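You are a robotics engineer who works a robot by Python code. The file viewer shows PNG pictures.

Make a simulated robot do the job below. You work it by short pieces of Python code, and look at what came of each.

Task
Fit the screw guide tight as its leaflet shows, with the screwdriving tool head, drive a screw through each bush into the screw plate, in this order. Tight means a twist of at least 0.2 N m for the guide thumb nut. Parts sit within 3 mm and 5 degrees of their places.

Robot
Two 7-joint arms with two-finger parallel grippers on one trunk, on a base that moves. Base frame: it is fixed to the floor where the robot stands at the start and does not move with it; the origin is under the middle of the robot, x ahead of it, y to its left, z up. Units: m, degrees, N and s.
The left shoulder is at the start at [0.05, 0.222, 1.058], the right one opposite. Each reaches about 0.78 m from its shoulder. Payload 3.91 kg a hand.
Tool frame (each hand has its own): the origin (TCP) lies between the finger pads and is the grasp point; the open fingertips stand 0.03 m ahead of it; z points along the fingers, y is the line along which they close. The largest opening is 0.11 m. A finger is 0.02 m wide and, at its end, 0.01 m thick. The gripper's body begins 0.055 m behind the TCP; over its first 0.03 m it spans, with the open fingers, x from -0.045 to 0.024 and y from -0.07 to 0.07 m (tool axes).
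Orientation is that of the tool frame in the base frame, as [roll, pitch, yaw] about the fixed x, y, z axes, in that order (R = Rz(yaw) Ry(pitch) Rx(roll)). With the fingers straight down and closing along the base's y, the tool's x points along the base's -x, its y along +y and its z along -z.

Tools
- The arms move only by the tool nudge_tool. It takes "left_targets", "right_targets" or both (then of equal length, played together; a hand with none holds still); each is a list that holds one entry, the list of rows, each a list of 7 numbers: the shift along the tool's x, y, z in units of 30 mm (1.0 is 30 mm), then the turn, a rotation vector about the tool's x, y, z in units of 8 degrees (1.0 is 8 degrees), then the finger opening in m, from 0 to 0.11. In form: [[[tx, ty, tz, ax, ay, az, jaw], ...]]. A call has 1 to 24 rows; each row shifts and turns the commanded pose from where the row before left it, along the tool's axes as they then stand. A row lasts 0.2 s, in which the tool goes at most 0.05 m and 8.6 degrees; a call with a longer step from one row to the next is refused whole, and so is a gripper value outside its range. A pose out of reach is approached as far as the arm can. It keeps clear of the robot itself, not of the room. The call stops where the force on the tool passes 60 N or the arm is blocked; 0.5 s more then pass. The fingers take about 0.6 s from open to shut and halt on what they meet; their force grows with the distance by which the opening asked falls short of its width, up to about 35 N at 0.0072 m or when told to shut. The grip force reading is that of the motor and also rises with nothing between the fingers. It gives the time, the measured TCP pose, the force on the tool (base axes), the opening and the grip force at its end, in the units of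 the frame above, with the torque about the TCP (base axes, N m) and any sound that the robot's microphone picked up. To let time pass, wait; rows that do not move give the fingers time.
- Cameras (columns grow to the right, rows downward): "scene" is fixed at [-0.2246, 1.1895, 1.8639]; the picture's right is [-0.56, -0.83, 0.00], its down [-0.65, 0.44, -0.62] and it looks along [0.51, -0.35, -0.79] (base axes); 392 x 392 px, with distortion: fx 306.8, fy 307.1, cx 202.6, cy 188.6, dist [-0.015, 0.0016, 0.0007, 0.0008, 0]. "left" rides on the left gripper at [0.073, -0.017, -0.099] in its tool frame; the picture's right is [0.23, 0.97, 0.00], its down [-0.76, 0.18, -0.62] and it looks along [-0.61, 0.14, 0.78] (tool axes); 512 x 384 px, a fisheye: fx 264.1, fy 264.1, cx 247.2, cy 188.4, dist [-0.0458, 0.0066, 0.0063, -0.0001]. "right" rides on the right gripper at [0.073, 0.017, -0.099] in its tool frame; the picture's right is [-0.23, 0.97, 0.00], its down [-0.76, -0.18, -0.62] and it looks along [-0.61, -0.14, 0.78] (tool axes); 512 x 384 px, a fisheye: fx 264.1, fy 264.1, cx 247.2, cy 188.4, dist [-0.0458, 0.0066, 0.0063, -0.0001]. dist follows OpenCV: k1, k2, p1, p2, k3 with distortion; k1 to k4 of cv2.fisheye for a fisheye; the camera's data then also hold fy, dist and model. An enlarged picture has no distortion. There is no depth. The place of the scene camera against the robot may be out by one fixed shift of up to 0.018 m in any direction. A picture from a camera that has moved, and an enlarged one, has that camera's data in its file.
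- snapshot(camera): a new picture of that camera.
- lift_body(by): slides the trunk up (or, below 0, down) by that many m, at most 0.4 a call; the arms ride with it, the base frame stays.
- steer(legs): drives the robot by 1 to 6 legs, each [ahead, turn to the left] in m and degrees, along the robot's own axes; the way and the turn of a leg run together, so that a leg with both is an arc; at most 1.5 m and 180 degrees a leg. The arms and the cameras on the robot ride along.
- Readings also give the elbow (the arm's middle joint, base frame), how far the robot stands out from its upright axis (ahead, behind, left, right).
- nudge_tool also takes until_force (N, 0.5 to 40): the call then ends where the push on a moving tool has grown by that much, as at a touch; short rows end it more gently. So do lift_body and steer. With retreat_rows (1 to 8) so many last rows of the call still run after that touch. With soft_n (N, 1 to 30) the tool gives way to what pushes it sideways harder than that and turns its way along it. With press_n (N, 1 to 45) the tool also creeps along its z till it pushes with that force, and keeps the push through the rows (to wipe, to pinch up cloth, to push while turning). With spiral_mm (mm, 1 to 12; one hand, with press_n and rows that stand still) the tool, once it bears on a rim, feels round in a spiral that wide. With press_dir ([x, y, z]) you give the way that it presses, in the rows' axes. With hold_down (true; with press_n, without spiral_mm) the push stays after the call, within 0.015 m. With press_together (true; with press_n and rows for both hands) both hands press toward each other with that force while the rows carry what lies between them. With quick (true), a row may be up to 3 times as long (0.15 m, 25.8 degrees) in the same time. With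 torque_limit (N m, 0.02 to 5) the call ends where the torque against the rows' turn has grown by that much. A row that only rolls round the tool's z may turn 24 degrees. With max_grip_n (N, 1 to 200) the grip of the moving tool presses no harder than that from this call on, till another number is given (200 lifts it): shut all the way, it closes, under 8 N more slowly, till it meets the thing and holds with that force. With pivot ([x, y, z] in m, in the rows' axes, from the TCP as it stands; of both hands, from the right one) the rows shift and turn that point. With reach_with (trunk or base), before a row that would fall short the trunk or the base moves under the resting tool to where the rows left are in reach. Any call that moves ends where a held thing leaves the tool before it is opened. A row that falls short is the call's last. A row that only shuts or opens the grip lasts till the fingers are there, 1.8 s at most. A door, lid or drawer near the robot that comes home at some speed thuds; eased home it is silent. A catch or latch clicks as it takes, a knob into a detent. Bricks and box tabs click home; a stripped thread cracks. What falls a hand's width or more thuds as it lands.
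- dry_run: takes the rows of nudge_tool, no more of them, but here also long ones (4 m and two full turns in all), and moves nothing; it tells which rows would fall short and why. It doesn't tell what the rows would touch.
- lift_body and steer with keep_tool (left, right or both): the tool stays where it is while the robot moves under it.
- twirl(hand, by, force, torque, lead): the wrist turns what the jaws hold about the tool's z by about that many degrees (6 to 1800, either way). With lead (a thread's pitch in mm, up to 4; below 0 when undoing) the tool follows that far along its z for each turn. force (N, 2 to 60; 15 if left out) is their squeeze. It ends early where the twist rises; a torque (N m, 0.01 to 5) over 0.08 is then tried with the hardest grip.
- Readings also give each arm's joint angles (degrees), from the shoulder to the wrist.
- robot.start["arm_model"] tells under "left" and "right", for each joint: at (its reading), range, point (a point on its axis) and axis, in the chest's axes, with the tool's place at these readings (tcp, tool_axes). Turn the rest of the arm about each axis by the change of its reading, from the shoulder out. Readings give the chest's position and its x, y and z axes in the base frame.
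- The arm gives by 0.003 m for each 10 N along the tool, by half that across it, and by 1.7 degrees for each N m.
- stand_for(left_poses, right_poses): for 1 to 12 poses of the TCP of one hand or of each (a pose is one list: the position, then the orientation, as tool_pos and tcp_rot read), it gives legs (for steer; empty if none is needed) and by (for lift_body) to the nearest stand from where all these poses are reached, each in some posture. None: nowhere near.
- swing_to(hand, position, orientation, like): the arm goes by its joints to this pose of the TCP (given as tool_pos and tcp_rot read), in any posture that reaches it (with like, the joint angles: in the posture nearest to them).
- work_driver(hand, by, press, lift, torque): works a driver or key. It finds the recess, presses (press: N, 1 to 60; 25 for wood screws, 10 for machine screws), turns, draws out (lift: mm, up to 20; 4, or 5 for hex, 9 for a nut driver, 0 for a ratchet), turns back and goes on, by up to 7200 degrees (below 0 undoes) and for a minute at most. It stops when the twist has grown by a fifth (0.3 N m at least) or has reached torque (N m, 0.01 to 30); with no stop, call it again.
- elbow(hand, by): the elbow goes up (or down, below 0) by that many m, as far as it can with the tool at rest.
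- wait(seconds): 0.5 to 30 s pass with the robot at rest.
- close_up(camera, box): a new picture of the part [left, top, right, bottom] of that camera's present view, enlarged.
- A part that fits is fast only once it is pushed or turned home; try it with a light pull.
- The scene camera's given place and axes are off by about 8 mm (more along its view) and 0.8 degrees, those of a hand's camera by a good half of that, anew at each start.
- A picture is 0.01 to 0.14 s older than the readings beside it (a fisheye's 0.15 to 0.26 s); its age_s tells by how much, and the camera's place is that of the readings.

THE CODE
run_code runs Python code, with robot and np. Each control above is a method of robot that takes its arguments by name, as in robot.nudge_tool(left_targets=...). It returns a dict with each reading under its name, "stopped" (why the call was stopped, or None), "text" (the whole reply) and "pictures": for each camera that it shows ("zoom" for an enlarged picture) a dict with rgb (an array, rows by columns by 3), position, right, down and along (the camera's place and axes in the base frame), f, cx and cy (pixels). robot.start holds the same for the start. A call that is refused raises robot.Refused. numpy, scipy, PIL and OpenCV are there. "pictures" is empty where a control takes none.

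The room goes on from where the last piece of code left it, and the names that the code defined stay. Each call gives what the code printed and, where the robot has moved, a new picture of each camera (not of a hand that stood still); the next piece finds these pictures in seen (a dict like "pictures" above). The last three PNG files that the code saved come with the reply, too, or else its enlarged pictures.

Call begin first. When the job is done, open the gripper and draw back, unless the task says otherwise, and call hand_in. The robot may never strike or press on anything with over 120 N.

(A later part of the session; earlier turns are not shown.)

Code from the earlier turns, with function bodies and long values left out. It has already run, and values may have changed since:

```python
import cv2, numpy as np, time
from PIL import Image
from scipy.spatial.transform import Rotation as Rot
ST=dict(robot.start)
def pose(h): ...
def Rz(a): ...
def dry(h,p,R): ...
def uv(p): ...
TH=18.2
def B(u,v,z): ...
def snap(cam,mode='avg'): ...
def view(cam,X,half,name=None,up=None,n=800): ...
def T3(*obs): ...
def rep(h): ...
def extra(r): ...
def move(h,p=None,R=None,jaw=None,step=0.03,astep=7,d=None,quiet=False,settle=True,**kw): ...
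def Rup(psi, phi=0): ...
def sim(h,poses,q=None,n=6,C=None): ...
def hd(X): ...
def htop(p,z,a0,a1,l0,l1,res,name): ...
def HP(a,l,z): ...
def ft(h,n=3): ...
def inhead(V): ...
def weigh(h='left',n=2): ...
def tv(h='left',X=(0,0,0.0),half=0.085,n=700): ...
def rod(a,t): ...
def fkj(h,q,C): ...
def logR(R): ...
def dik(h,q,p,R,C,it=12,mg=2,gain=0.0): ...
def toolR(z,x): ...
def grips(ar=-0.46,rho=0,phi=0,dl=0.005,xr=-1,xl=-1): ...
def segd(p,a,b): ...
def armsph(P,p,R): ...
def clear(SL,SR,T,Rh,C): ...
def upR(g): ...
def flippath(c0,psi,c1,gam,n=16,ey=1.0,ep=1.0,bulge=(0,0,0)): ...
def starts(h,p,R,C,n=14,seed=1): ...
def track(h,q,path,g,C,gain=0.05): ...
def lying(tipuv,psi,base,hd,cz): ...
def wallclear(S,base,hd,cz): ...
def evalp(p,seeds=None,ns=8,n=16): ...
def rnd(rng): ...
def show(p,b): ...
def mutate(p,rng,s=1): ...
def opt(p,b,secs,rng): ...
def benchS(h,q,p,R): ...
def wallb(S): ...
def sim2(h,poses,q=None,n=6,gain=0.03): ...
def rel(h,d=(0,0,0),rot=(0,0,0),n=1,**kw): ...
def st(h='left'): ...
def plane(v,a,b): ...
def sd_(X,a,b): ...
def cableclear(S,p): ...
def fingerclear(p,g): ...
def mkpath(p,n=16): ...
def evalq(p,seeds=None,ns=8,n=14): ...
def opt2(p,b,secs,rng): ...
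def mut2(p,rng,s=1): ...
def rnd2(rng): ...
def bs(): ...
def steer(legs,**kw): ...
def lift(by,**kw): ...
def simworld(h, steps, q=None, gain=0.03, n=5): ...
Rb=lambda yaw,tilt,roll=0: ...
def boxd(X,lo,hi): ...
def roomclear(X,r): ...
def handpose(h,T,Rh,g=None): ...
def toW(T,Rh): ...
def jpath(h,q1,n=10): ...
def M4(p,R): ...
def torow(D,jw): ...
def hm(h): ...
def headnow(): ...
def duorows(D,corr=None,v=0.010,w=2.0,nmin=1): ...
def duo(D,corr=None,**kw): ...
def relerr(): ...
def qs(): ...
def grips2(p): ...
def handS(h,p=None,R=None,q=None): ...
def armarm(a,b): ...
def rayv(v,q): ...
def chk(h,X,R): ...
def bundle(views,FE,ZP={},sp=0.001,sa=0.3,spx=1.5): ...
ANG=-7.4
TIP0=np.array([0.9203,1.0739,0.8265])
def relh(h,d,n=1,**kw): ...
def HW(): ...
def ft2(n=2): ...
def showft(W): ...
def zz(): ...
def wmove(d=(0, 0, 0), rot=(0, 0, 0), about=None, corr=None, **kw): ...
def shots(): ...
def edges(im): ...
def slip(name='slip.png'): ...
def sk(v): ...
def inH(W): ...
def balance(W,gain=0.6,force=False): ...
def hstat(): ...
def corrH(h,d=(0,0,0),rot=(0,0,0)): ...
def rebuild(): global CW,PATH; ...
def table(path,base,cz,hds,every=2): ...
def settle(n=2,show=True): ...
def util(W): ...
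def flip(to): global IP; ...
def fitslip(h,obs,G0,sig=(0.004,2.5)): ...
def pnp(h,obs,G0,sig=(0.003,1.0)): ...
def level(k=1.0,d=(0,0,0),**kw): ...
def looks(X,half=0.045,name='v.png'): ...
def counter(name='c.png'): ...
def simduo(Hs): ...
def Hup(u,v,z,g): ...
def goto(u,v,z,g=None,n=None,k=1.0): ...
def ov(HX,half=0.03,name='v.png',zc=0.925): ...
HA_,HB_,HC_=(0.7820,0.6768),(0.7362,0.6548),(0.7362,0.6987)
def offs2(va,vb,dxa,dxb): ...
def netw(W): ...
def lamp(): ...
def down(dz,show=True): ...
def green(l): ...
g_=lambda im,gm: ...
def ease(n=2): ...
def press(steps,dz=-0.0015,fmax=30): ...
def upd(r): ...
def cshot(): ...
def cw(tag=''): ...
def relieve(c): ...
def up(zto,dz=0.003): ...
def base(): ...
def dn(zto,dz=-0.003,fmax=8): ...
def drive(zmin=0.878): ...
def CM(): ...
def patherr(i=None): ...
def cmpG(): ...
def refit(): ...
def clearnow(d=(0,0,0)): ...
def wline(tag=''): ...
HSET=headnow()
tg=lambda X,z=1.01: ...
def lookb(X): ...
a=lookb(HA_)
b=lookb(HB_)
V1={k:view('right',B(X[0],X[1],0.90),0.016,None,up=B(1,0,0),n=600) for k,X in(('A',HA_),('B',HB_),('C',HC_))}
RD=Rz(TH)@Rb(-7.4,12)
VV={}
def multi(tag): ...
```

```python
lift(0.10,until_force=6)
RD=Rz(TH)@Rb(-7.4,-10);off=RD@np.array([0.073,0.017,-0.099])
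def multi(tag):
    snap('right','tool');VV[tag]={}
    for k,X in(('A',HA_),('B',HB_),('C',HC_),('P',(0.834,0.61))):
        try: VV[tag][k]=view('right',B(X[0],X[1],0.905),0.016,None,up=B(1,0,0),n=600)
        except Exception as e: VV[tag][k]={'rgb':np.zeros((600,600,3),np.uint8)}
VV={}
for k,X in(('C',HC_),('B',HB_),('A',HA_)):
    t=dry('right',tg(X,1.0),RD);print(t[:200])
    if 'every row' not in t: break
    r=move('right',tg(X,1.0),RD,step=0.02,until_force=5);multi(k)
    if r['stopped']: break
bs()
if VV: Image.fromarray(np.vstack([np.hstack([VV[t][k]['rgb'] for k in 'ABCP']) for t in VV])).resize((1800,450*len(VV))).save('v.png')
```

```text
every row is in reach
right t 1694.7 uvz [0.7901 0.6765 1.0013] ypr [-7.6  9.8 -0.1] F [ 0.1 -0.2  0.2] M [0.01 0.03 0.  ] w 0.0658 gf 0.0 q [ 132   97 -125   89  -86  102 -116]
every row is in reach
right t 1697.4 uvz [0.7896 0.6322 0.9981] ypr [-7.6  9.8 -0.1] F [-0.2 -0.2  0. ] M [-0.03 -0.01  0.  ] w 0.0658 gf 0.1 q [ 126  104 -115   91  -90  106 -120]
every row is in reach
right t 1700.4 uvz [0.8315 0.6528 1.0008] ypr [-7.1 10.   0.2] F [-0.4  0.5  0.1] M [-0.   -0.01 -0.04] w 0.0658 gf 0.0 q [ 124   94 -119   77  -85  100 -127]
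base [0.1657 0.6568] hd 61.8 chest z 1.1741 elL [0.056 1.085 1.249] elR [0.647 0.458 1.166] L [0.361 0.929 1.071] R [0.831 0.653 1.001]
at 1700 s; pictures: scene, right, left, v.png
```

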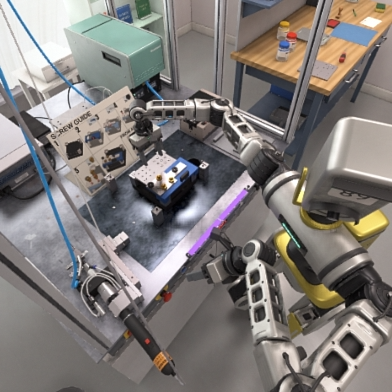

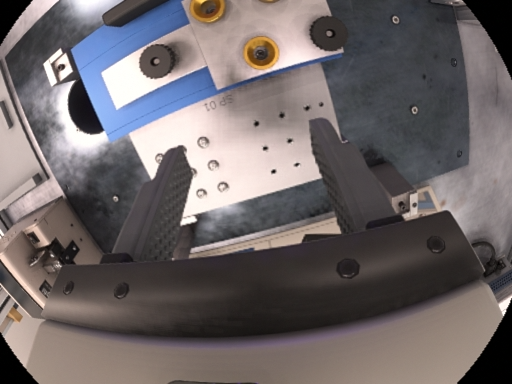

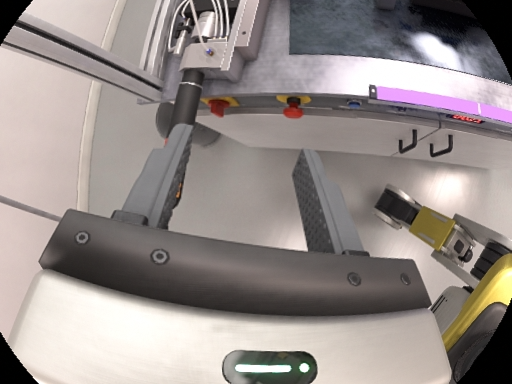

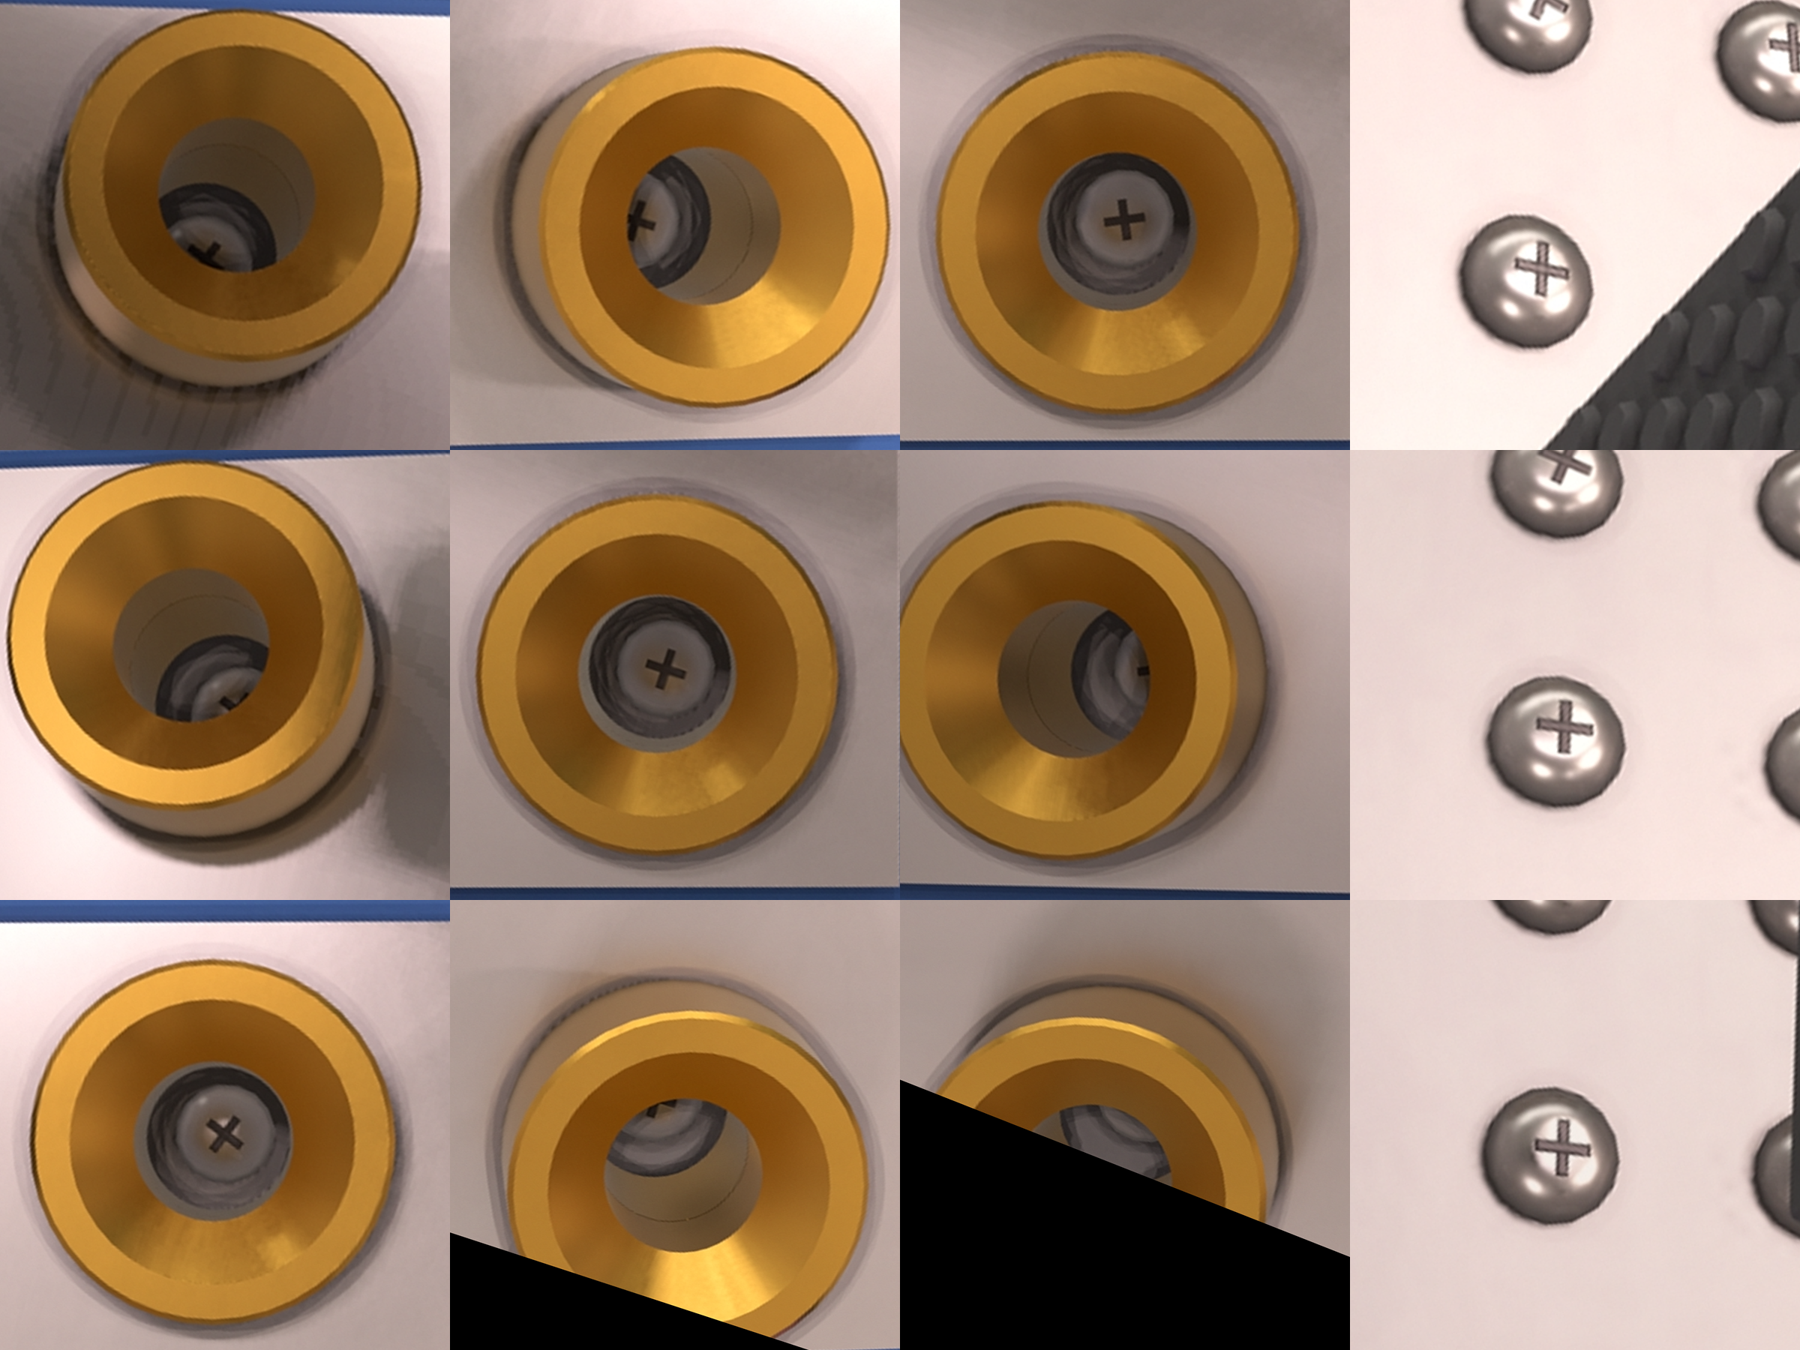

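```python
k=4/3
for nm,a,b in(('A',(205,256),(231,253)),('B',(186,221),(216,218)),('C',(224,219),(258,219)),('P',(191,268),(215,276))):
    print(nm,T3((VV['C'][nm],a[0]*k,a[1]*k),(VV['B'][nm],b[0]*k,b[1]*k)) if 0 else '',end='')
    o=[]
    for t,q in(('C',a),('B',b)):
        v=VV[t][nm];d=v['along']+((q[0]*k-v['cx'])/v['f'])*v['right']+((q[1]*k-v['cy'])/v['f'])*v['down'];o.append((v['position'],d/np.linalg.norm(d)))
    A=sum(np.eye(3)-np.outer(d,d) for _,d in o);bb=sum((np.eye(3)-np.outer(d,d))@p for p,d in o);print(uv(np.linalg.solve(A,bb)))
```

```text
A [0.7815 0.6773 0.8965]
B [0.7363 0.6555 0.8948]
C [0.7363 0.6988 0.8936]
P [0.8342 0.6086 0.8959]
at 1700 s; pictures: none, as the robot has not moved
```

```python
print({k:v for k,v in ST.items() if 'stand' in k or 'out' in k})
q0=np.array(ST['right_joint angles'],float)
for hd_,b in((61.8,(0.166,0.657)),(75,(0.166,0.657)),(85,(0.166,0.657)),(85,(0.17,0.72)),(85,(0.175,0.78))):
  for tl in(0,20):
    for cz in (1.10,):
        print('hd',hd_,b,'tilt',tl,'cz',cz)
        steps=[(b,hd_,cz,X,Rb(-8,tl)) for X in((0.75,0.80,1.0),(0.66,0.90,0.95),(0.54,1.0,0.92),(0.553,1.098,0.838),(0.69,1.094,0.845),(0.825,1.089,0.838))]
        simworld('right',steps,q=[100,56,-98,84,-112,95,-85])
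```

```text
{'stands out': [0.395, 0.293, 0.358, 0.669], "left joints allow a turn about the tool's z of": [260.0, -160.0], "right joints allow a turn about the tool's z of": [290.0, -40.0], 'left hand out of reach, approached as far as the arm can': 'row 3 (row 3: joint 1, 2 at its end (1 is at the shoulder); short by 0.009 m and 6.0 degrees)', 'right hand out of reach, approached as far as the arm can': 'row 8 (row 8: joint 3, 6 at its end (1 is at the shoulder); short by 0.024 m and 0.0 degrees)'}
hd 61.8 (0.166, 0.657) tilt 0 cz 1.1
[104.  78. -90.  94. -86. 104. -93.] el [0.676 0.53  1.12 ] wr [0.75 0.8  1.19] wall 0.316 err 0.0000
[ 98.  62. -93.  99. -86.  93. -74.] el [0.683 0.613 1.122] wr [0.66 0.9  1.14] wall 0.216 err 0.0000
[ 95.  38. -95.  93. -86.  88. -56.] el [0.65  0.733 1.118] wr [0.54 1.   1.11] wall 0.116 err 0.0000
[ 85.  18. -97.  57. -89.  81. -71.] el [0.587 0.815 1.074] wr [0.553 1.098 1.028] wall 0.018 err 0.0002
[  84.    7.  -94.    9.  -86.   83. -109.] el [0.542 0.848 1.067] wr [0.69  1.094 1.035] wall 0.022 err 0.0003
[  84.   18.  -95.    9.  -84.   76. -119.] el [0.584 0.816 1.066] wr [0.774 1.031 1.033] wall 0.027 err 0.0789
hd 61.8 (0.166, 0.657) tilt 20 cz 1.1
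[ 107.   79.  -94.  108. -103.  104.  -85.] el [0.675 0.526 1.121] wr [0.686 0.809 1.179] wall 0.312 err 0.0000
[ 100.   58.  -97.  108. -102.   99.  -62.] el [0.68  0.633 1.128] wr [0.596 0.909 1.129] wall 0.212 err 0.0000
[  95.   31.  -97.   96. -100.   99.  -46.] el [0.63  0.766 1.122] wr [0.476 1.009 1.099] wall 0.112 err 0.0000
[  86.   12. -100.   60. -105.   88.  -60.] el [0.563 0.834 1.075] wr [0.489 1.107 1.017] wall 0.014 err 0.0001
[  85.   16. -100.   39. -104.   81.  -84.] el [0.578 0.823 1.073] wr [0.626 1.103 1.024] wall 0.018 err 0.0001
[  84.   18. -102.   19.  -99.   70. -105.] el [0.584 0.816 1.065] wr [0.733 1.059 1.019] wall 0.023 err 0.0492
hd 75 (0.166, 0.657) tilt 0 cz 1.1
[109. 100. -88. 102. -89. 110. -95.] el [0.672 0.541 1.09 ] wr [0.75 0.8  1.19] wall 0.316 err 0.0001
[104.  85. -97. 110. -87.  96. -72.] el [0.69  0.615 1.108] wr [0.66 0.9  1.14] wall 0.216 err 0.0000
[  99.   59. -100.  107.  -86.   87.  -50.] el [0.675 0.745 1.123] wr [0.54 1.   1.11] wall 0.116 err 0.0000
[  89.   42. -102.   77.  -88.   77.  -62.] el [0.632 0.827 1.091] wr [0.553 1.098 1.028] wall 0.018 err 0.0000
[  88.   45. -101.   54.  -84.   79.  -88.] el [0.641 0.814 1.087] wr [0.69  1.094 1.035] wall 0.022 err 0.0001
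[  84.   36.  -99.   14.  -79.   79. -119.] el [0.612 0.848 1.068] wr [0.8   1.064 1.031] wall 0.027 err 0.0358
hd 75 (0.166, 0.657) tilt 20 cz 1.1
[ 110.  101.  -91.  116. -106.  110.  -88.] el [0.67  0.536 1.086] wr [0.686 0.809 1.179] wall 0.312 err 0.0001
[ 105.   81. -100.  119. -103.  103.  -61.] el [0.691 0.637 1.114] wr [0.596 0.909 1.129] wall 0.212 err 0.0001
[  99.   51. -102.  110.  -99.   99.  -39.] el [0.656 0.786 1.129] wr [0.476 1.009 1.099] wall 0.112 err 0.0001
[  89.   35. -105.   79. -104.   88.  -50.] el [0.608 0.855 1.091] wr [0.489 1.107 1.017] wall 0.014 err 0.0000
[  89.   43. -105.   64. -103.   81.  -72.] el [0.635 0.823 1.092] wr [0.626 1.103 1.024] wall 0.018 err 0.0000
[  82.   30. -101.   12.  -96.   72. -111.] el [0.588 0.87  1.06 ] wr [0.761 1.098 1.017] wall 0.023 err 0.0003
hd 85 (0.166, 0.657) tilt 0 cz 1.1
[ 99. 117. -77. 106. -88. 111. -98.] el [0.655 0.548 1.087] wr [0.75 0.8  1.19] wall 0.316 err 0.0001
[ 97. 103. -88. 116. -87.  99. -74.] el [0.681 0.616 1.095] wr [0.66 0.9  1.14] wall 0.216 err 0.0000
[ 94.  77. -92. 116. -89.  91. -48.] el [0.683 0.749 1.105] wr [0.54 1.   1.11] wall 0.116 err 0.0001
[ 85.  60. -97.  89. -92.  79. -58.] el [0.652 0.833 1.084] wr [0.553 1.098 1.028] wall 0.018 err 0.0000
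[ 85.  64. -96.  68. -88.  80. -83.] el [0.663 0.811 1.086] wr [0.69  1.094 1.035] wall 0.022 err 0.0000
[  81.   47.  -94.   10.  -81.   81. -124.] el [0.613 0.885 1.065] wr [0.819 1.083 1.029] wall 0.027 err 0.0084
hd 85 (0.166, 0.657) tilt 20 cz 1.1
[ 105.  118.  -82.  120. -107.  112.  -93.] el [0.651 0.544 1.07 ] wr [0.686 0.809 1.179] wall 0.312 err 0.0001
[ 103.   99.  -95.  126. -105.  107.  -63.] el [0.686 0.637 1.092] wr [0.596 0.909 1.129] wall 0.212 err 0.0001
[  99.   67. -100.  119. -100.  102.  -37.] el [0.669 0.795 1.117] wr [0.476 1.009 1.099] wall 0.112 err 0.0002
[  89.   52. -104.   91. -106.   89.  -45.] el [0.63  0.867 1.091] wr [0.489 1.107 1.017] wall 0.014 err 0.0000
[  90.   61. -105.   77. -106.   82.  -68.] el [0.656 0.825 1.095] wr [0.626 1.103 1.024] wall 0.018 err 0.0000
[  86.   58. -104.   44.  -99.   73.  -96.] el [0.647 0.841 1.082] wr [0.761 1.098 1.017] wall 0.023 err 0.0002
hd 85 (0.17, 0.72) tilt 0 cz 1.1
[  93.  129.  -73.  110.  -85.  108. -105.] el [0.623 0.558 1.097] wr [0.75 0.8  1.19] wall 0.316 err 0.0000
[ 92. 116. -83. 125. -86.  98. -78.] el [0.661 0.614 1.098] wr [0.66 0.9  1.14] wall 0.216 err 0.0000
[ 90.  88. -87. 129. -89.  92. -46.] el [0.694 0.756 1.101] wr [0.54 1.   1.11] wall 0.116 err 0.0002
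[ 82.  70. -94. 105. -96.  80. -52.] el [0.679 0.844 1.082] wr [0.553 1.098 1.028] wall 0.018 err 0.0000
[ 83.  77. -93.  86. -91.  79. -78.] el [0.688 0.81  1.088] wr [0.69  1.094 1.035] wall 0.022 err 0.0000
[  81.   70.  -93.   48.  -85.   79. -109.] el [0.677 0.846 1.08 ] wr [0.825 1.089 1.028] wall 0.027 err 0.0000
hd 85 (0.17, 0.72) tilt 20 cz 1.1
[ 100.  131.  -76.  125. -104.  109. -100.] el [0.615 0.55  1.073] wr [0.686 0.809 1.179] wall 0.312 err 0.0000
[  99.  112.  -89.  136. -105.  107.  -67.] el [0.67  0.633 1.086] wr [0.596 0.909 1.129] wall 0.212 err 0.0001
[  96.   77.  -96.  133. -100.  106.  -32.] el [0.687 0.813 1.106] wr [0.476 1.009 1.099] wall 0.112 err 0.0004
[  87.   62. -102.  108. -109.   92.  -39.] el [0.661 0.886 1.086] wr [0.489 1.107 1.017] wall 0.014 err 0.0000
[  88.   73. -102.   94. -110.   85.  -63.] el [0.683 0.829 1.093] wr [0.626 1.103 1.024] wall 0.018 err 0.0000
[  87.   73. -103.   67. -105.   75.  -89.] el [0.683 0.83  1.089] wr [0.761 1.098 1.017] wall 0.023 err 0.0000
hd 85 (0.175, 0.78) tilt 0 cz 1.1
[  95.  139.  -73.  112.  -86.  111. -114.] el [0.592 0.582 1.087] wr [0.75 0.8  1.19] wall 0.316 err 0.0000
[ 97. 129. -84. 131. -86. 101. -84.] el [0.629 0.619 1.082] wr [0.66 0.9  1.14] wall 0.216 err 0.0000
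[ 94.  99. -91. 141. -88.  92. -46.] el [0.694 0.756 1.097] wr [0.54 1.   1.11] wall 0.116 err 0.0001
[  87.   80. -101.  119.  -98.   78.  -48.] el [0.696 0.855 1.092] wr [0.553 1.098 1.028] wall 0.018 err 0.0000
[  88.   88. -100.   99.  -92.   78.  -76.] el [0.699 0.812 1.096] wr [0.69  1.094 1.035] wall 0.022 err 0.0000
[  87.   83. -101.   66.  -84.   77. -105.] el [0.698 0.838 1.093] wr [0.825 1.089 1.028] wall 0.027 err 0.0001
hd 85 (0.175, 0.78) tilt 20 cz 1.1
[ 104.  143.  -74.  127. -105.  110. -111.] el [0.576 0.575 1.05 ] wr [0.686 0.809 1.179] wall 0.312 err 0.0000
[  96.  119.  -84.  127. -100.  106.  -81.] el [0.658 0.659 1.089] wr [0.662 0.943 1.141] wall 0.197 err 0.0765
[ 88.  84. -88. 142. -99. 108. -31.] el [0.698 0.834 1.099] wr [0.482 1.026 1.099] wall 0.112 err 0.0182
[  79.   70.  -96.  122. -112.   95.  -34.] el [0.683 0.903 1.076] wr [0.489 1.107 1.017] wall 0.014 err 0.0000
[  81.   85.  -95.  108. -113.   86.  -60.] el [0.698 0.832 1.091] wr [0.626 1.103 1.024] wall 0.018 err 0.0000
[  81.   86.  -96.   82. -109.   76.  -85.] el [0.698 0.826 1.091] wr [0.761 1.098 1.017] wall 0.023 err 0.0000
at 1700 s; pictures: none, as the robot has not moved
```

```python
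p,R=pose('left');R1=Rz(35)@R
for X in((0.22,0.98,1.07),(0.10,1.05,1.07),(0.05,1.10,1.07)):
    print(X,dry('left',B(*X),R1)[:200])
sim2('left',[(B(0.22,0.99,1.07),Rz(18)@R),(B(0.07,1.08,1.07),R1)])
print(dry('right',B(0.74,0.72,1.03),Rz(TH)@Rb(-30,0)))
snap('scene');Image.fromarray(view('scene',B(0.25,1.1,1.0),0.5,None,n=900)['rgb']).save('v.png')
```

```text
(0.22, 0.98, 1.07) left hand would fall short: row 3, 4, 5 (row 3: joint 4 at its end (1 is at the shoulder); short by 0.016 m and 3.0 degrees; the last pose is in reach with the trunk moved by -0.1 m; with reach_with t
(0.1, 1.05, 1.07) left hand would fall short: row 3, 4, 5, 6, 7, 8 (row 3: joint 4 at its end (1 is at the shoulder); short by 0.036 m and 4.0 degrees; the last pose is in reach with the trunk moved by -0.15 m; with re
(0.05, 1.1, 1.07) left hand would fall short: row 3, 4, 5, 6, 7, 8, 9 (row 3: joint 4 at its end (1 is at the shoulder); short by 0.039 m and 4.0 degrees; the last pose is in reach with the trunk moved by -0.1 m; with 
[ 107.   43.  -91.  141. -111.   83.   43.] elbow [-0.069  1.088  1.242] wall 0.290 err 0.0607
[  88.   90.  -73.  141. -105.   74.   11.] elbow [-0.264  0.96   1.18 ] wall 0.349 err 0.0785
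every row is in reach
at 1700 s; pictures: scene, v.png
```

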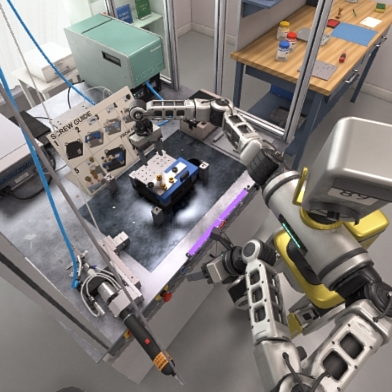

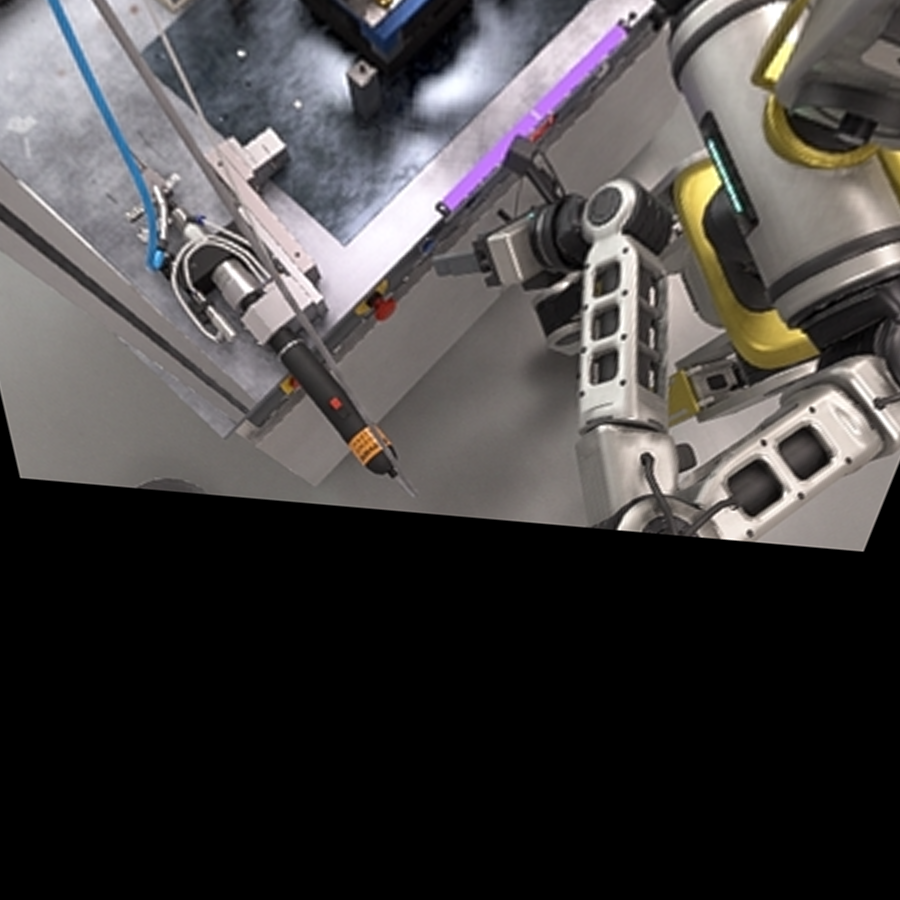

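```python
p,R=pose('left');z=R[:,2];ax=np.cross(z,[0,0,-1.]);R1=Rot.from_rotvec(ax/np.linalg.norm(ax)*np.arccos(-z[2])).as_matrix()@R
for X in((0.25,0.90,1.02),(0.24,0.92,1.0),(0.22,0.94,0.97)):
    print(X,dry('left',B(*X),R1)[:200]);sim2('left',[(B(*X),R1)])
```

```text
(0.25, 0.9, 1.02) every row is in reach
[104.  22. -93. 131. -79.  83.  31.] elbow [0.036 1.091 1.24 ] wall 0.287 err 0.0000
(0.24, 0.92, 1.0) every row is in reach
[102.  27. -97. 132. -83.  82.  27.] elbow [0.015 1.096 1.229] wall 0.285 err 0.0000
(0.22, 0.94, 0.97) every row is in reach
[ 100.   32. -102.  134.  -89.   79.   23.] elbow [-0.015  1.1    1.213] wall 0.285 err 0.0000
at 1700 s; pictures: scene
```

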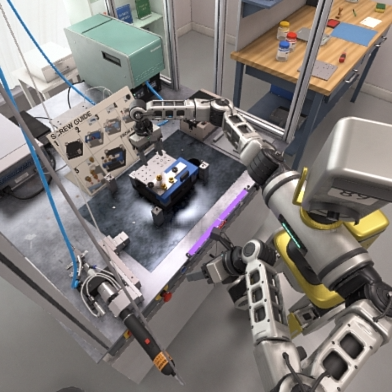

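```python
r=move('left',B(0.23,0.93,1.0),R1,step=0.025,until_force=5)
RD=Rz(TH)@Rb(-7.4,0)
if not r['stopped']: r=move('right',B(0.73,0.83,1.0),RD,step=0.025,until_force=5)
bs()
if not r['stopped']: r=steer([[0,23]],keep_tool='right',until_force=6);rep('right')
```

```text
left t 1707.3 uvz [0.2297 0.9272 0.998 ] ypr [165.    0.1   0.1] F [-0.2 -0.3  0.5] M [-0.02 -0.03  0.  ] w 0.0602 gf 0.0 q [101  30 -97 133 -84  83  26]
right t 1716.5 uvz [0.7304 0.8296 1.0003] ypr [-7.3  0.3 -0.1] F [ 0.1 -0.4 -0.3] M [-0.02 -0.02  0.  ] w 0.0658 gf 0.0 q [ 116   73 -119   96  -83   85  -90]
base [0.1657 0.6568] hd 61.8 chest z 1.1767 elL [-0.     1.099  1.224] elR [0.678 0.547 1.213] L [0.23  0.927 0.998] R [0.73 0.83 1.  ]
base [0.1656 0.657 ] hd 84.9 chest z 1.1784 elL [-0.162  0.999  1.227] elR [0.651 0.567 1.097] L [0.117 0.931 0.999] R [0.73  0.831 1.   ]
right t 1720.6 uvz [0.7303 0.831  0.9999] ypr [-6.9  0.2  0. ] F [ 0.1 -0.4 -0.3] M [-0.   -0.01 -0.02] w 0.0658 gf 0.0 q [ 126  118 -108  109 -100  109  -95]
at 1721 s; pictures: scene, right, left
```

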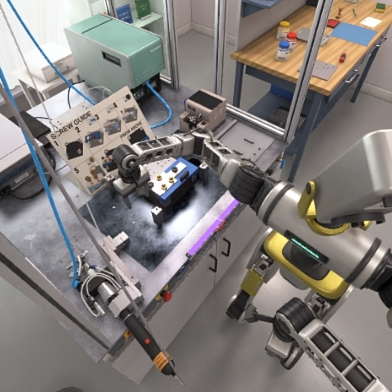

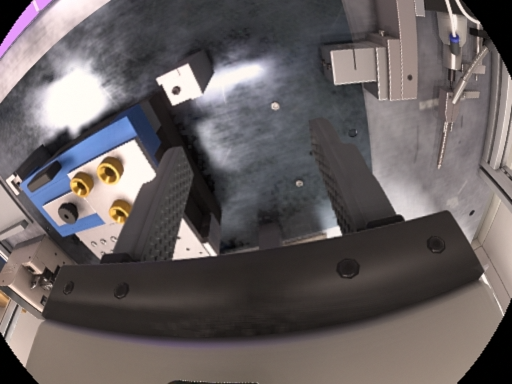

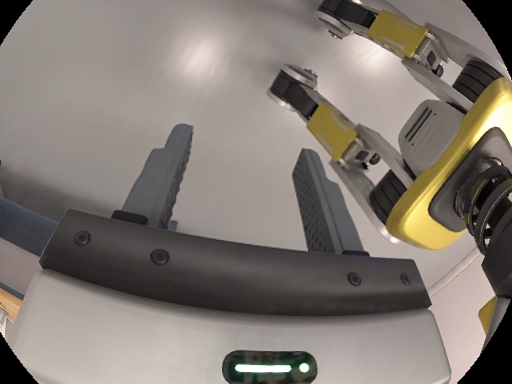

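```python
r=move('right',B(0.65,0.90,1.01),RD,jaw=0.11,step=0.025,until_force=4)
if not r['stopped']: r=move('right',B(0.57,0.95,1.0),RD,step=0.025,until_force=4)
if not r['stopped']: r=lift(-0.06,until_force=5)
if not r['stopped']: r=steer([[0.06,0]],keep_tool='right',until_force=5);rep('right')
q=sim2('right',[(B(0.54,1.0,0.92),RD),(B(0.53,1.09,0.915),RD),(B(0.553,1.093,0.838),RD),(B(0.69,1.092,0.845),RD),(B(0.825,1.089,0.838),Rz(TH)@Rb(-10.8,0))])
snap('scene');Image.fromarray(view('scene',B(0.58,1.05,0.95),0.3,None,n=900)['rgb']).save('v.png')
```

```text
right t 1725.9 uvz [0.6492 0.9017 1.0127] ypr [-7.6  0.3  0.1] F [-0.  -0.1  0. ] M [ 0.01 -0.01  0.01] w 0.1099 gf 0.0 q [ 115  103 -106  117  -91  100  -73]
right t 1730.7 uvz [0.5708 0.9487 0.9984] ypr [-7.5 -0.1 -0.4] F [-0.1  0.1  0.1] M [ 0.03 -0.02 -0.03] w 0.1099 gf 0.1 q [ 110   89 -108  122  -89   92  -54]
base [0.1665 0.7181] hd 84.9 chest z 1.1193 elL [-0.155  1.057  1.168] elR [0.686 0.685 1.109] L [0.124 0.991 0.938] R [0.572 0.948 0.937]
right t 1736.8 uvz [0.572  0.9482 0.9371] ypr [-7.7 -0.1 -0.5] F [-0.1  0.1  0.1] M [ 0.02 -0.03 -0.02] w 0.1099 gf 0.0 q [103 101 -99 133 -89  94 -54]
[  99.   87. -102.  128.  -91.   88.  -47.] elbow [0.693 0.755 1.121] wall 0.116 err 0.0003
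[  97.   69. -101.  110.  -89.   85.  -48.] elbow [0.676 0.842 1.131] wall 0.026 err 0.0000
[  88.   69. -105.  104.  -95.   74.  -52.] elbow [0.676 0.845 1.11 ] wall 0.023 err 0.0000
[  88.   75. -104.   84.  -89.   75.  -80.] elbow [0.685 0.814 1.111] wall 0.023 err 0.0000
[  83.   67. -102.   44.  -79.   75. -108.] elbow [0.671 0.855 1.098] wall 0.024 err 0.0001
at 1737 s; pictures: scene, right, left, v.png
```

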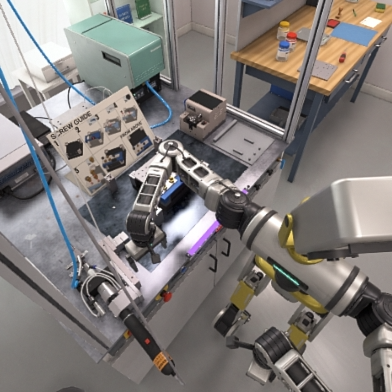

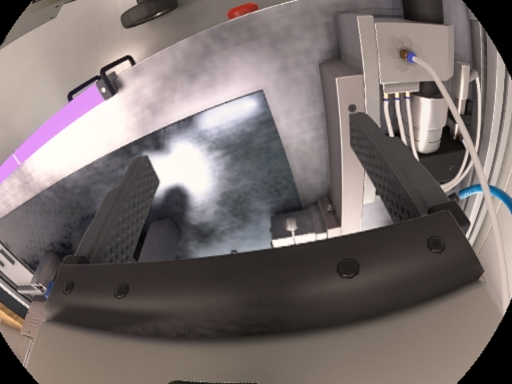

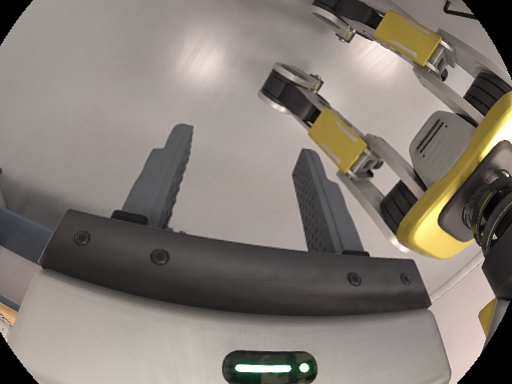

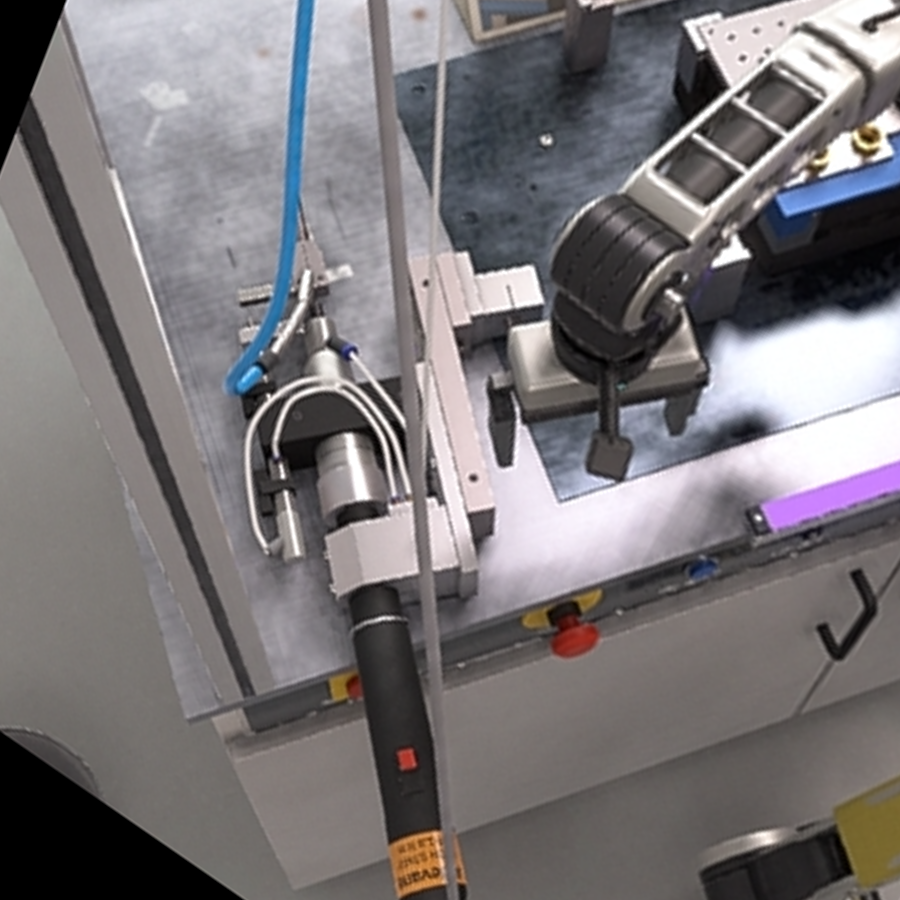

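```python
r=move('right',B(0.532,0.99,0.925),RD,step=0.02,until_force=3)
p=snap('right','tool')
htop(p,0.853,-0.46,-0.26,-0.12,0.08,0.00025,'v.png')
print(TIP0,ANG,uv(HSET[:3,3]))
print([ (k,globals()[k]) for k in ('HOME','GP','HOME_TIP','HOME_ANG')])
```

```text
right t 1740.2 uvz [0.5317 0.99   0.9269] ypr [-7.3 -0.3  0.1] F [-0.2  0.1  0.1] M [-0.03  0.03  0.04] w 0.1099 gf 0.1 q [ 100   88 -100  131  -90   89  -44]
[0.9203 1.0739 0.8265] -7.4 [0.9204 1.0693 0.8276]
[('HOME', (array([0.4433, 1.2925, 0.8352]), array([[-0.9917, -0.1288,  0.0052],
       [-0.1288,  0.9917,  0.0007],
       [-0.0052, -0.    , -1.    ]]))), ('GP', {'left': (array([-0.451 , -0.0029,  0.0068]), array([[ 0.9272, -0.    ,  0.3746],
       [-0.1458, -0.9211,  0.361 ],
       [ 0.3451, -0.3893, -0.854 ]])), 'right': (array([-0.1319, -0.097 ,  0.0099]), array([[-0.8988,  0.    ,  0.4384],
       [ 0.    ,  1.    ,  0.    ],
       [-0.4384,  0.    , -0.8988]]))}), ('HOME_TIP', array([1.1771, 1.044 , 0.8255])), ('HOME_ANG', np.float64(-10.70079498103404))]
at 1740 s; pictures: scene, right, v.png
```

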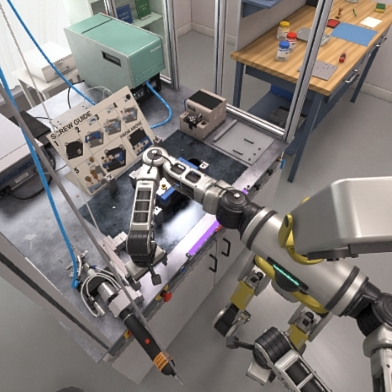

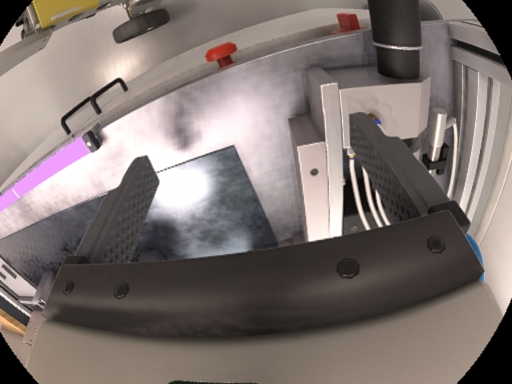

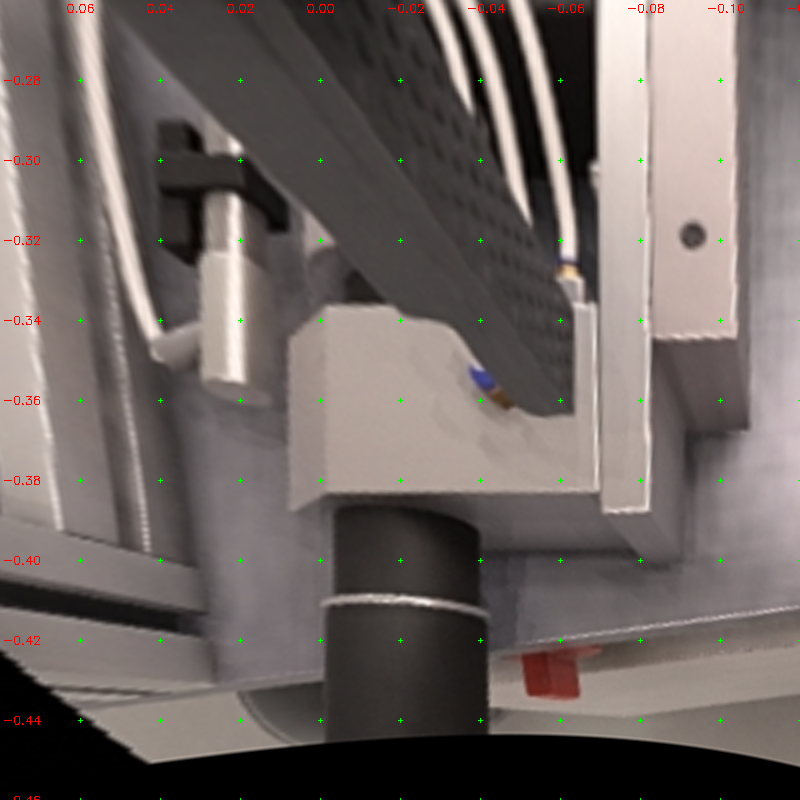

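```python
P1=view('right',HP(-0.36,-0.035,0.85),0.07,None,up=B(1,0,0),n=900)
r=move('right',B(0.527,1.04,0.92),RD,step=0.012,until_force=3)
if not r['stopped']: r=move('right',B(0.527,1.088,0.915),RD,step=0.012,until_force=3)
p=snap('right','tool');P2=view('right',HP(-0.36,-0.035,0.85),0.07,None,up=B(1,0,0),n=900)
htop(P2['z'],0.853,-0.42,-0.30,-0.11,0.05,0.0002,'w.png')
Image.fromarray(np.hstack([P1['rgb'],P2['rgb']])).save('v.png')
```

```text
right t 1743.3 uvz [0.5277 1.0391 0.9186] ypr [-7.4  0.4  0. ] F [ 0.1 -0.2 -0.5] M [-0.04  0.01 -0.03] w 0.1099 gf 0.0 q [  97   78 -100  121  -90   86  -45]
right t 1746.2 uvz [0.5257 1.0901 0.9168] ypr [-7.4 -0.1  0.2] F [ 0.3 -0.4  0. ] M [0.   0.   0.03] w 0.1099 gf 0.0 q [  97   69 -101  110  -90   85  -47]
at 1746 s; pictures: scene, right, w.png, v.png
```

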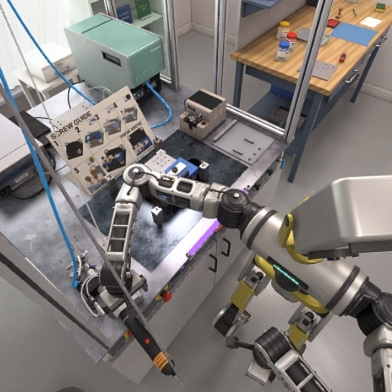

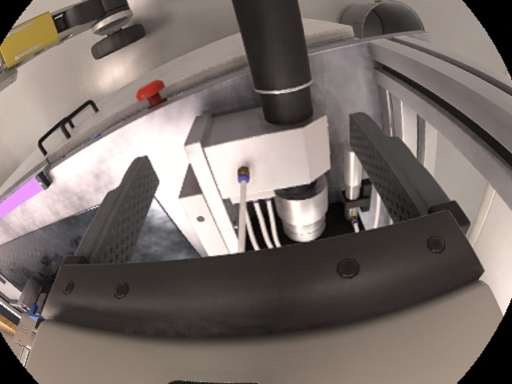

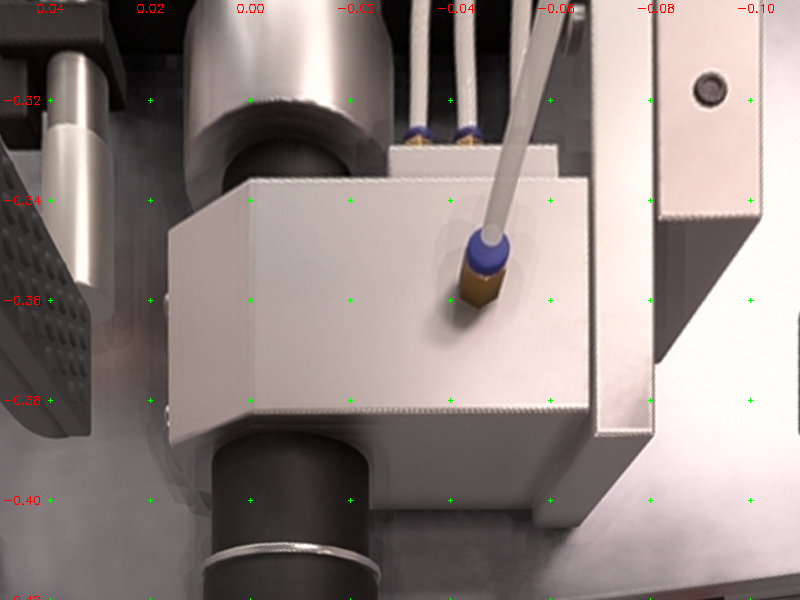

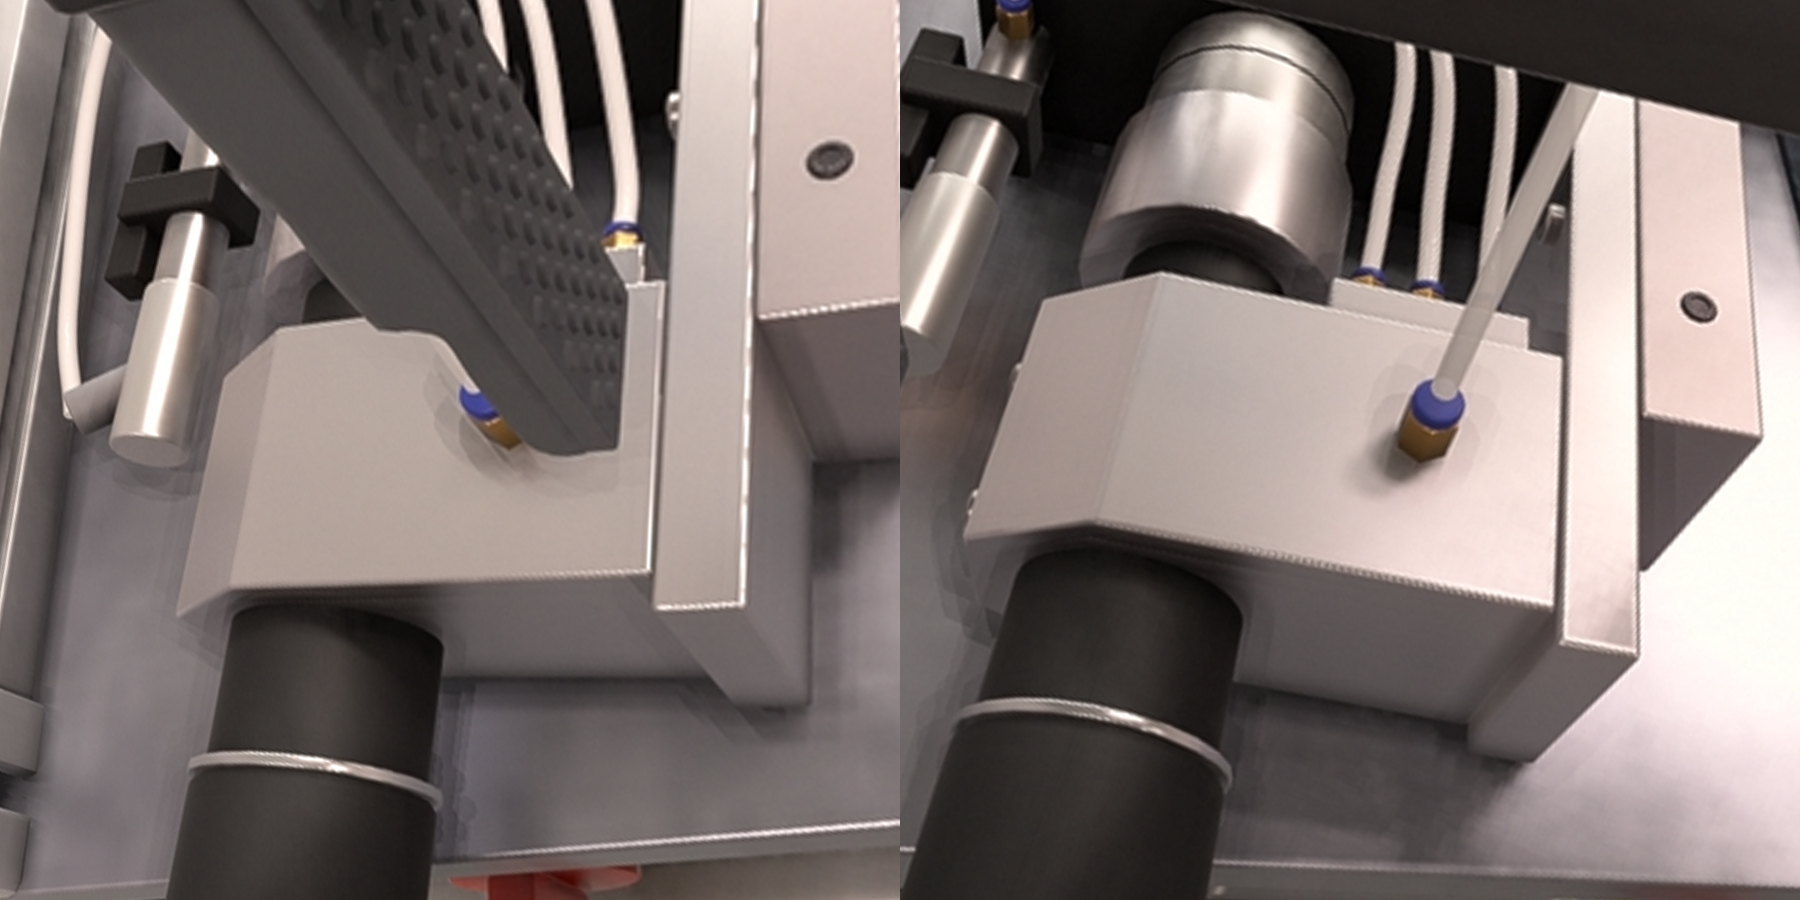

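```python
RD=Rz(TH)@Rb(-7.8,0)
def hp(): 
    v=Rz(-ANG)@(uv(pose('right')[0])-TIP0);print('  a %.4f l %.4f z %.4f'%(v[0],v[1],pose('right')[0][2]));return v
r=move('right',HP(-0.388,-0.032,0.895),RD,step=0.008,until_force=3);hp()
if not r['stopped']:
    r=move('right',HP(-0.386,-0.032,0.872),RD,step=0.006,until_force=3);hp()
p=snap('right','tool');htop(view('right',HP(-0.37,-0.032,0.85),0.085,None,up=B(1,0,0),n=900)['z'],0.85,-0.42,-0.31,-0.115,0.05,0.0002,'w.png')
```

```text
right t 1748.0 uvz [0.5315 1.09   0.8953] ypr [-7.9 -0.1  0.1] F [-0.2 -0.2 -0.1] M [ 0.02  0.   -0.03] w 0.1099 gf 0.1 q [  94   69 -102  109  -92   82  -48]
  a -0.3876 l -0.0341 z 0.8953
right t 1749.9 uvz [0.5353 1.0928 0.8704] ypr [-7.9  0.2 -0.2] F [-0.1 -0.1  0.3] M [-0.02  0.02  0.04] w 0.1099 gf 0.0 q [  91   69 -103  107  -93   78  -48]
  a -0.3842 l -0.0309 z 0.8704
at 1750 s; pictures: scene, right, w.png
```

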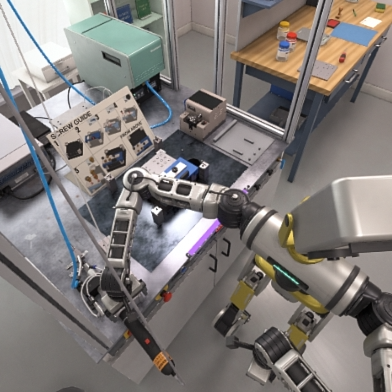

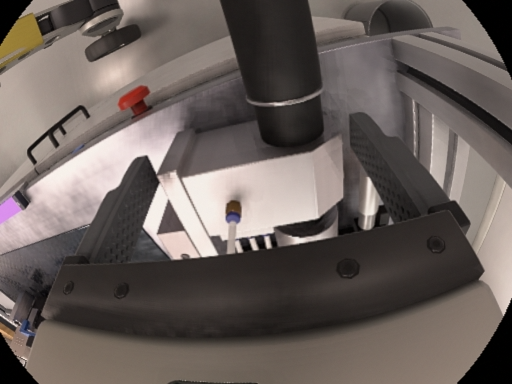

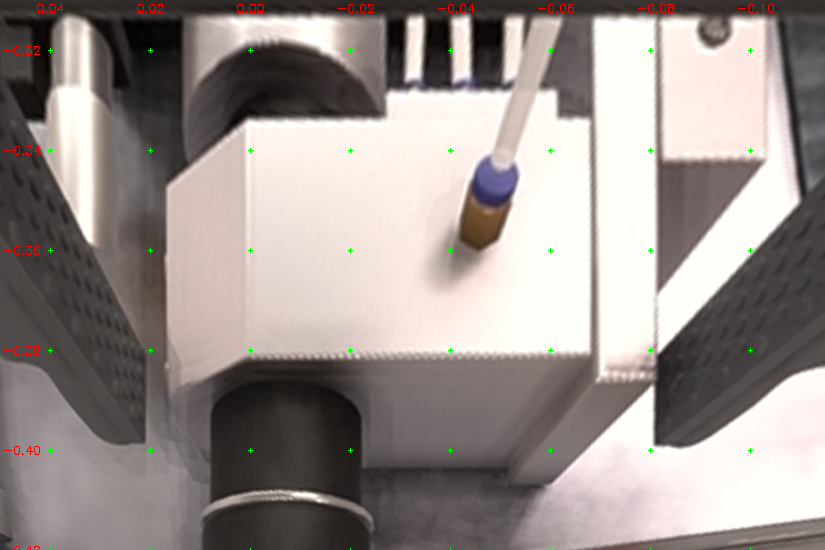

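```python
r=move('right',HP(-0.380,-0.032,0.842),RD,step=0.006,until_force=5);hp()
if not r['stopped']:
    r=move('right',HP(-0.364,-0.032,0.838),RD,step=0.005,until_force=8);hp()
print(uv(ft('right',1)[0]).round(1))
```

```text
right t 1752.0 uvz [0.5385 1.0906 0.8428] ypr [-7.8 -0.2  0. ] F [0.7 0.3 1. ] M [-0.09 -0.    0.05] w 0.1099 gf 0.1 q [  88   68 -104  106  -96   74  -49]
  a -0.3808 l -0.0326 z 0.8428
right t 1753.7 uvz [0.5531 1.0878 0.8388] ypr [-7.9 -0.5  0.2] F [-4.  -0.8  3.2] M [-0.07 -0.26 -0.05] w 0.1099 gf 0.0 q [  87   70 -104  105  -96   74  -51]
  a -0.3659 l -0.0335 z 0.8388
[-3.5 -0.4  3.6]
at 1754 s; pictures: scene, right
```

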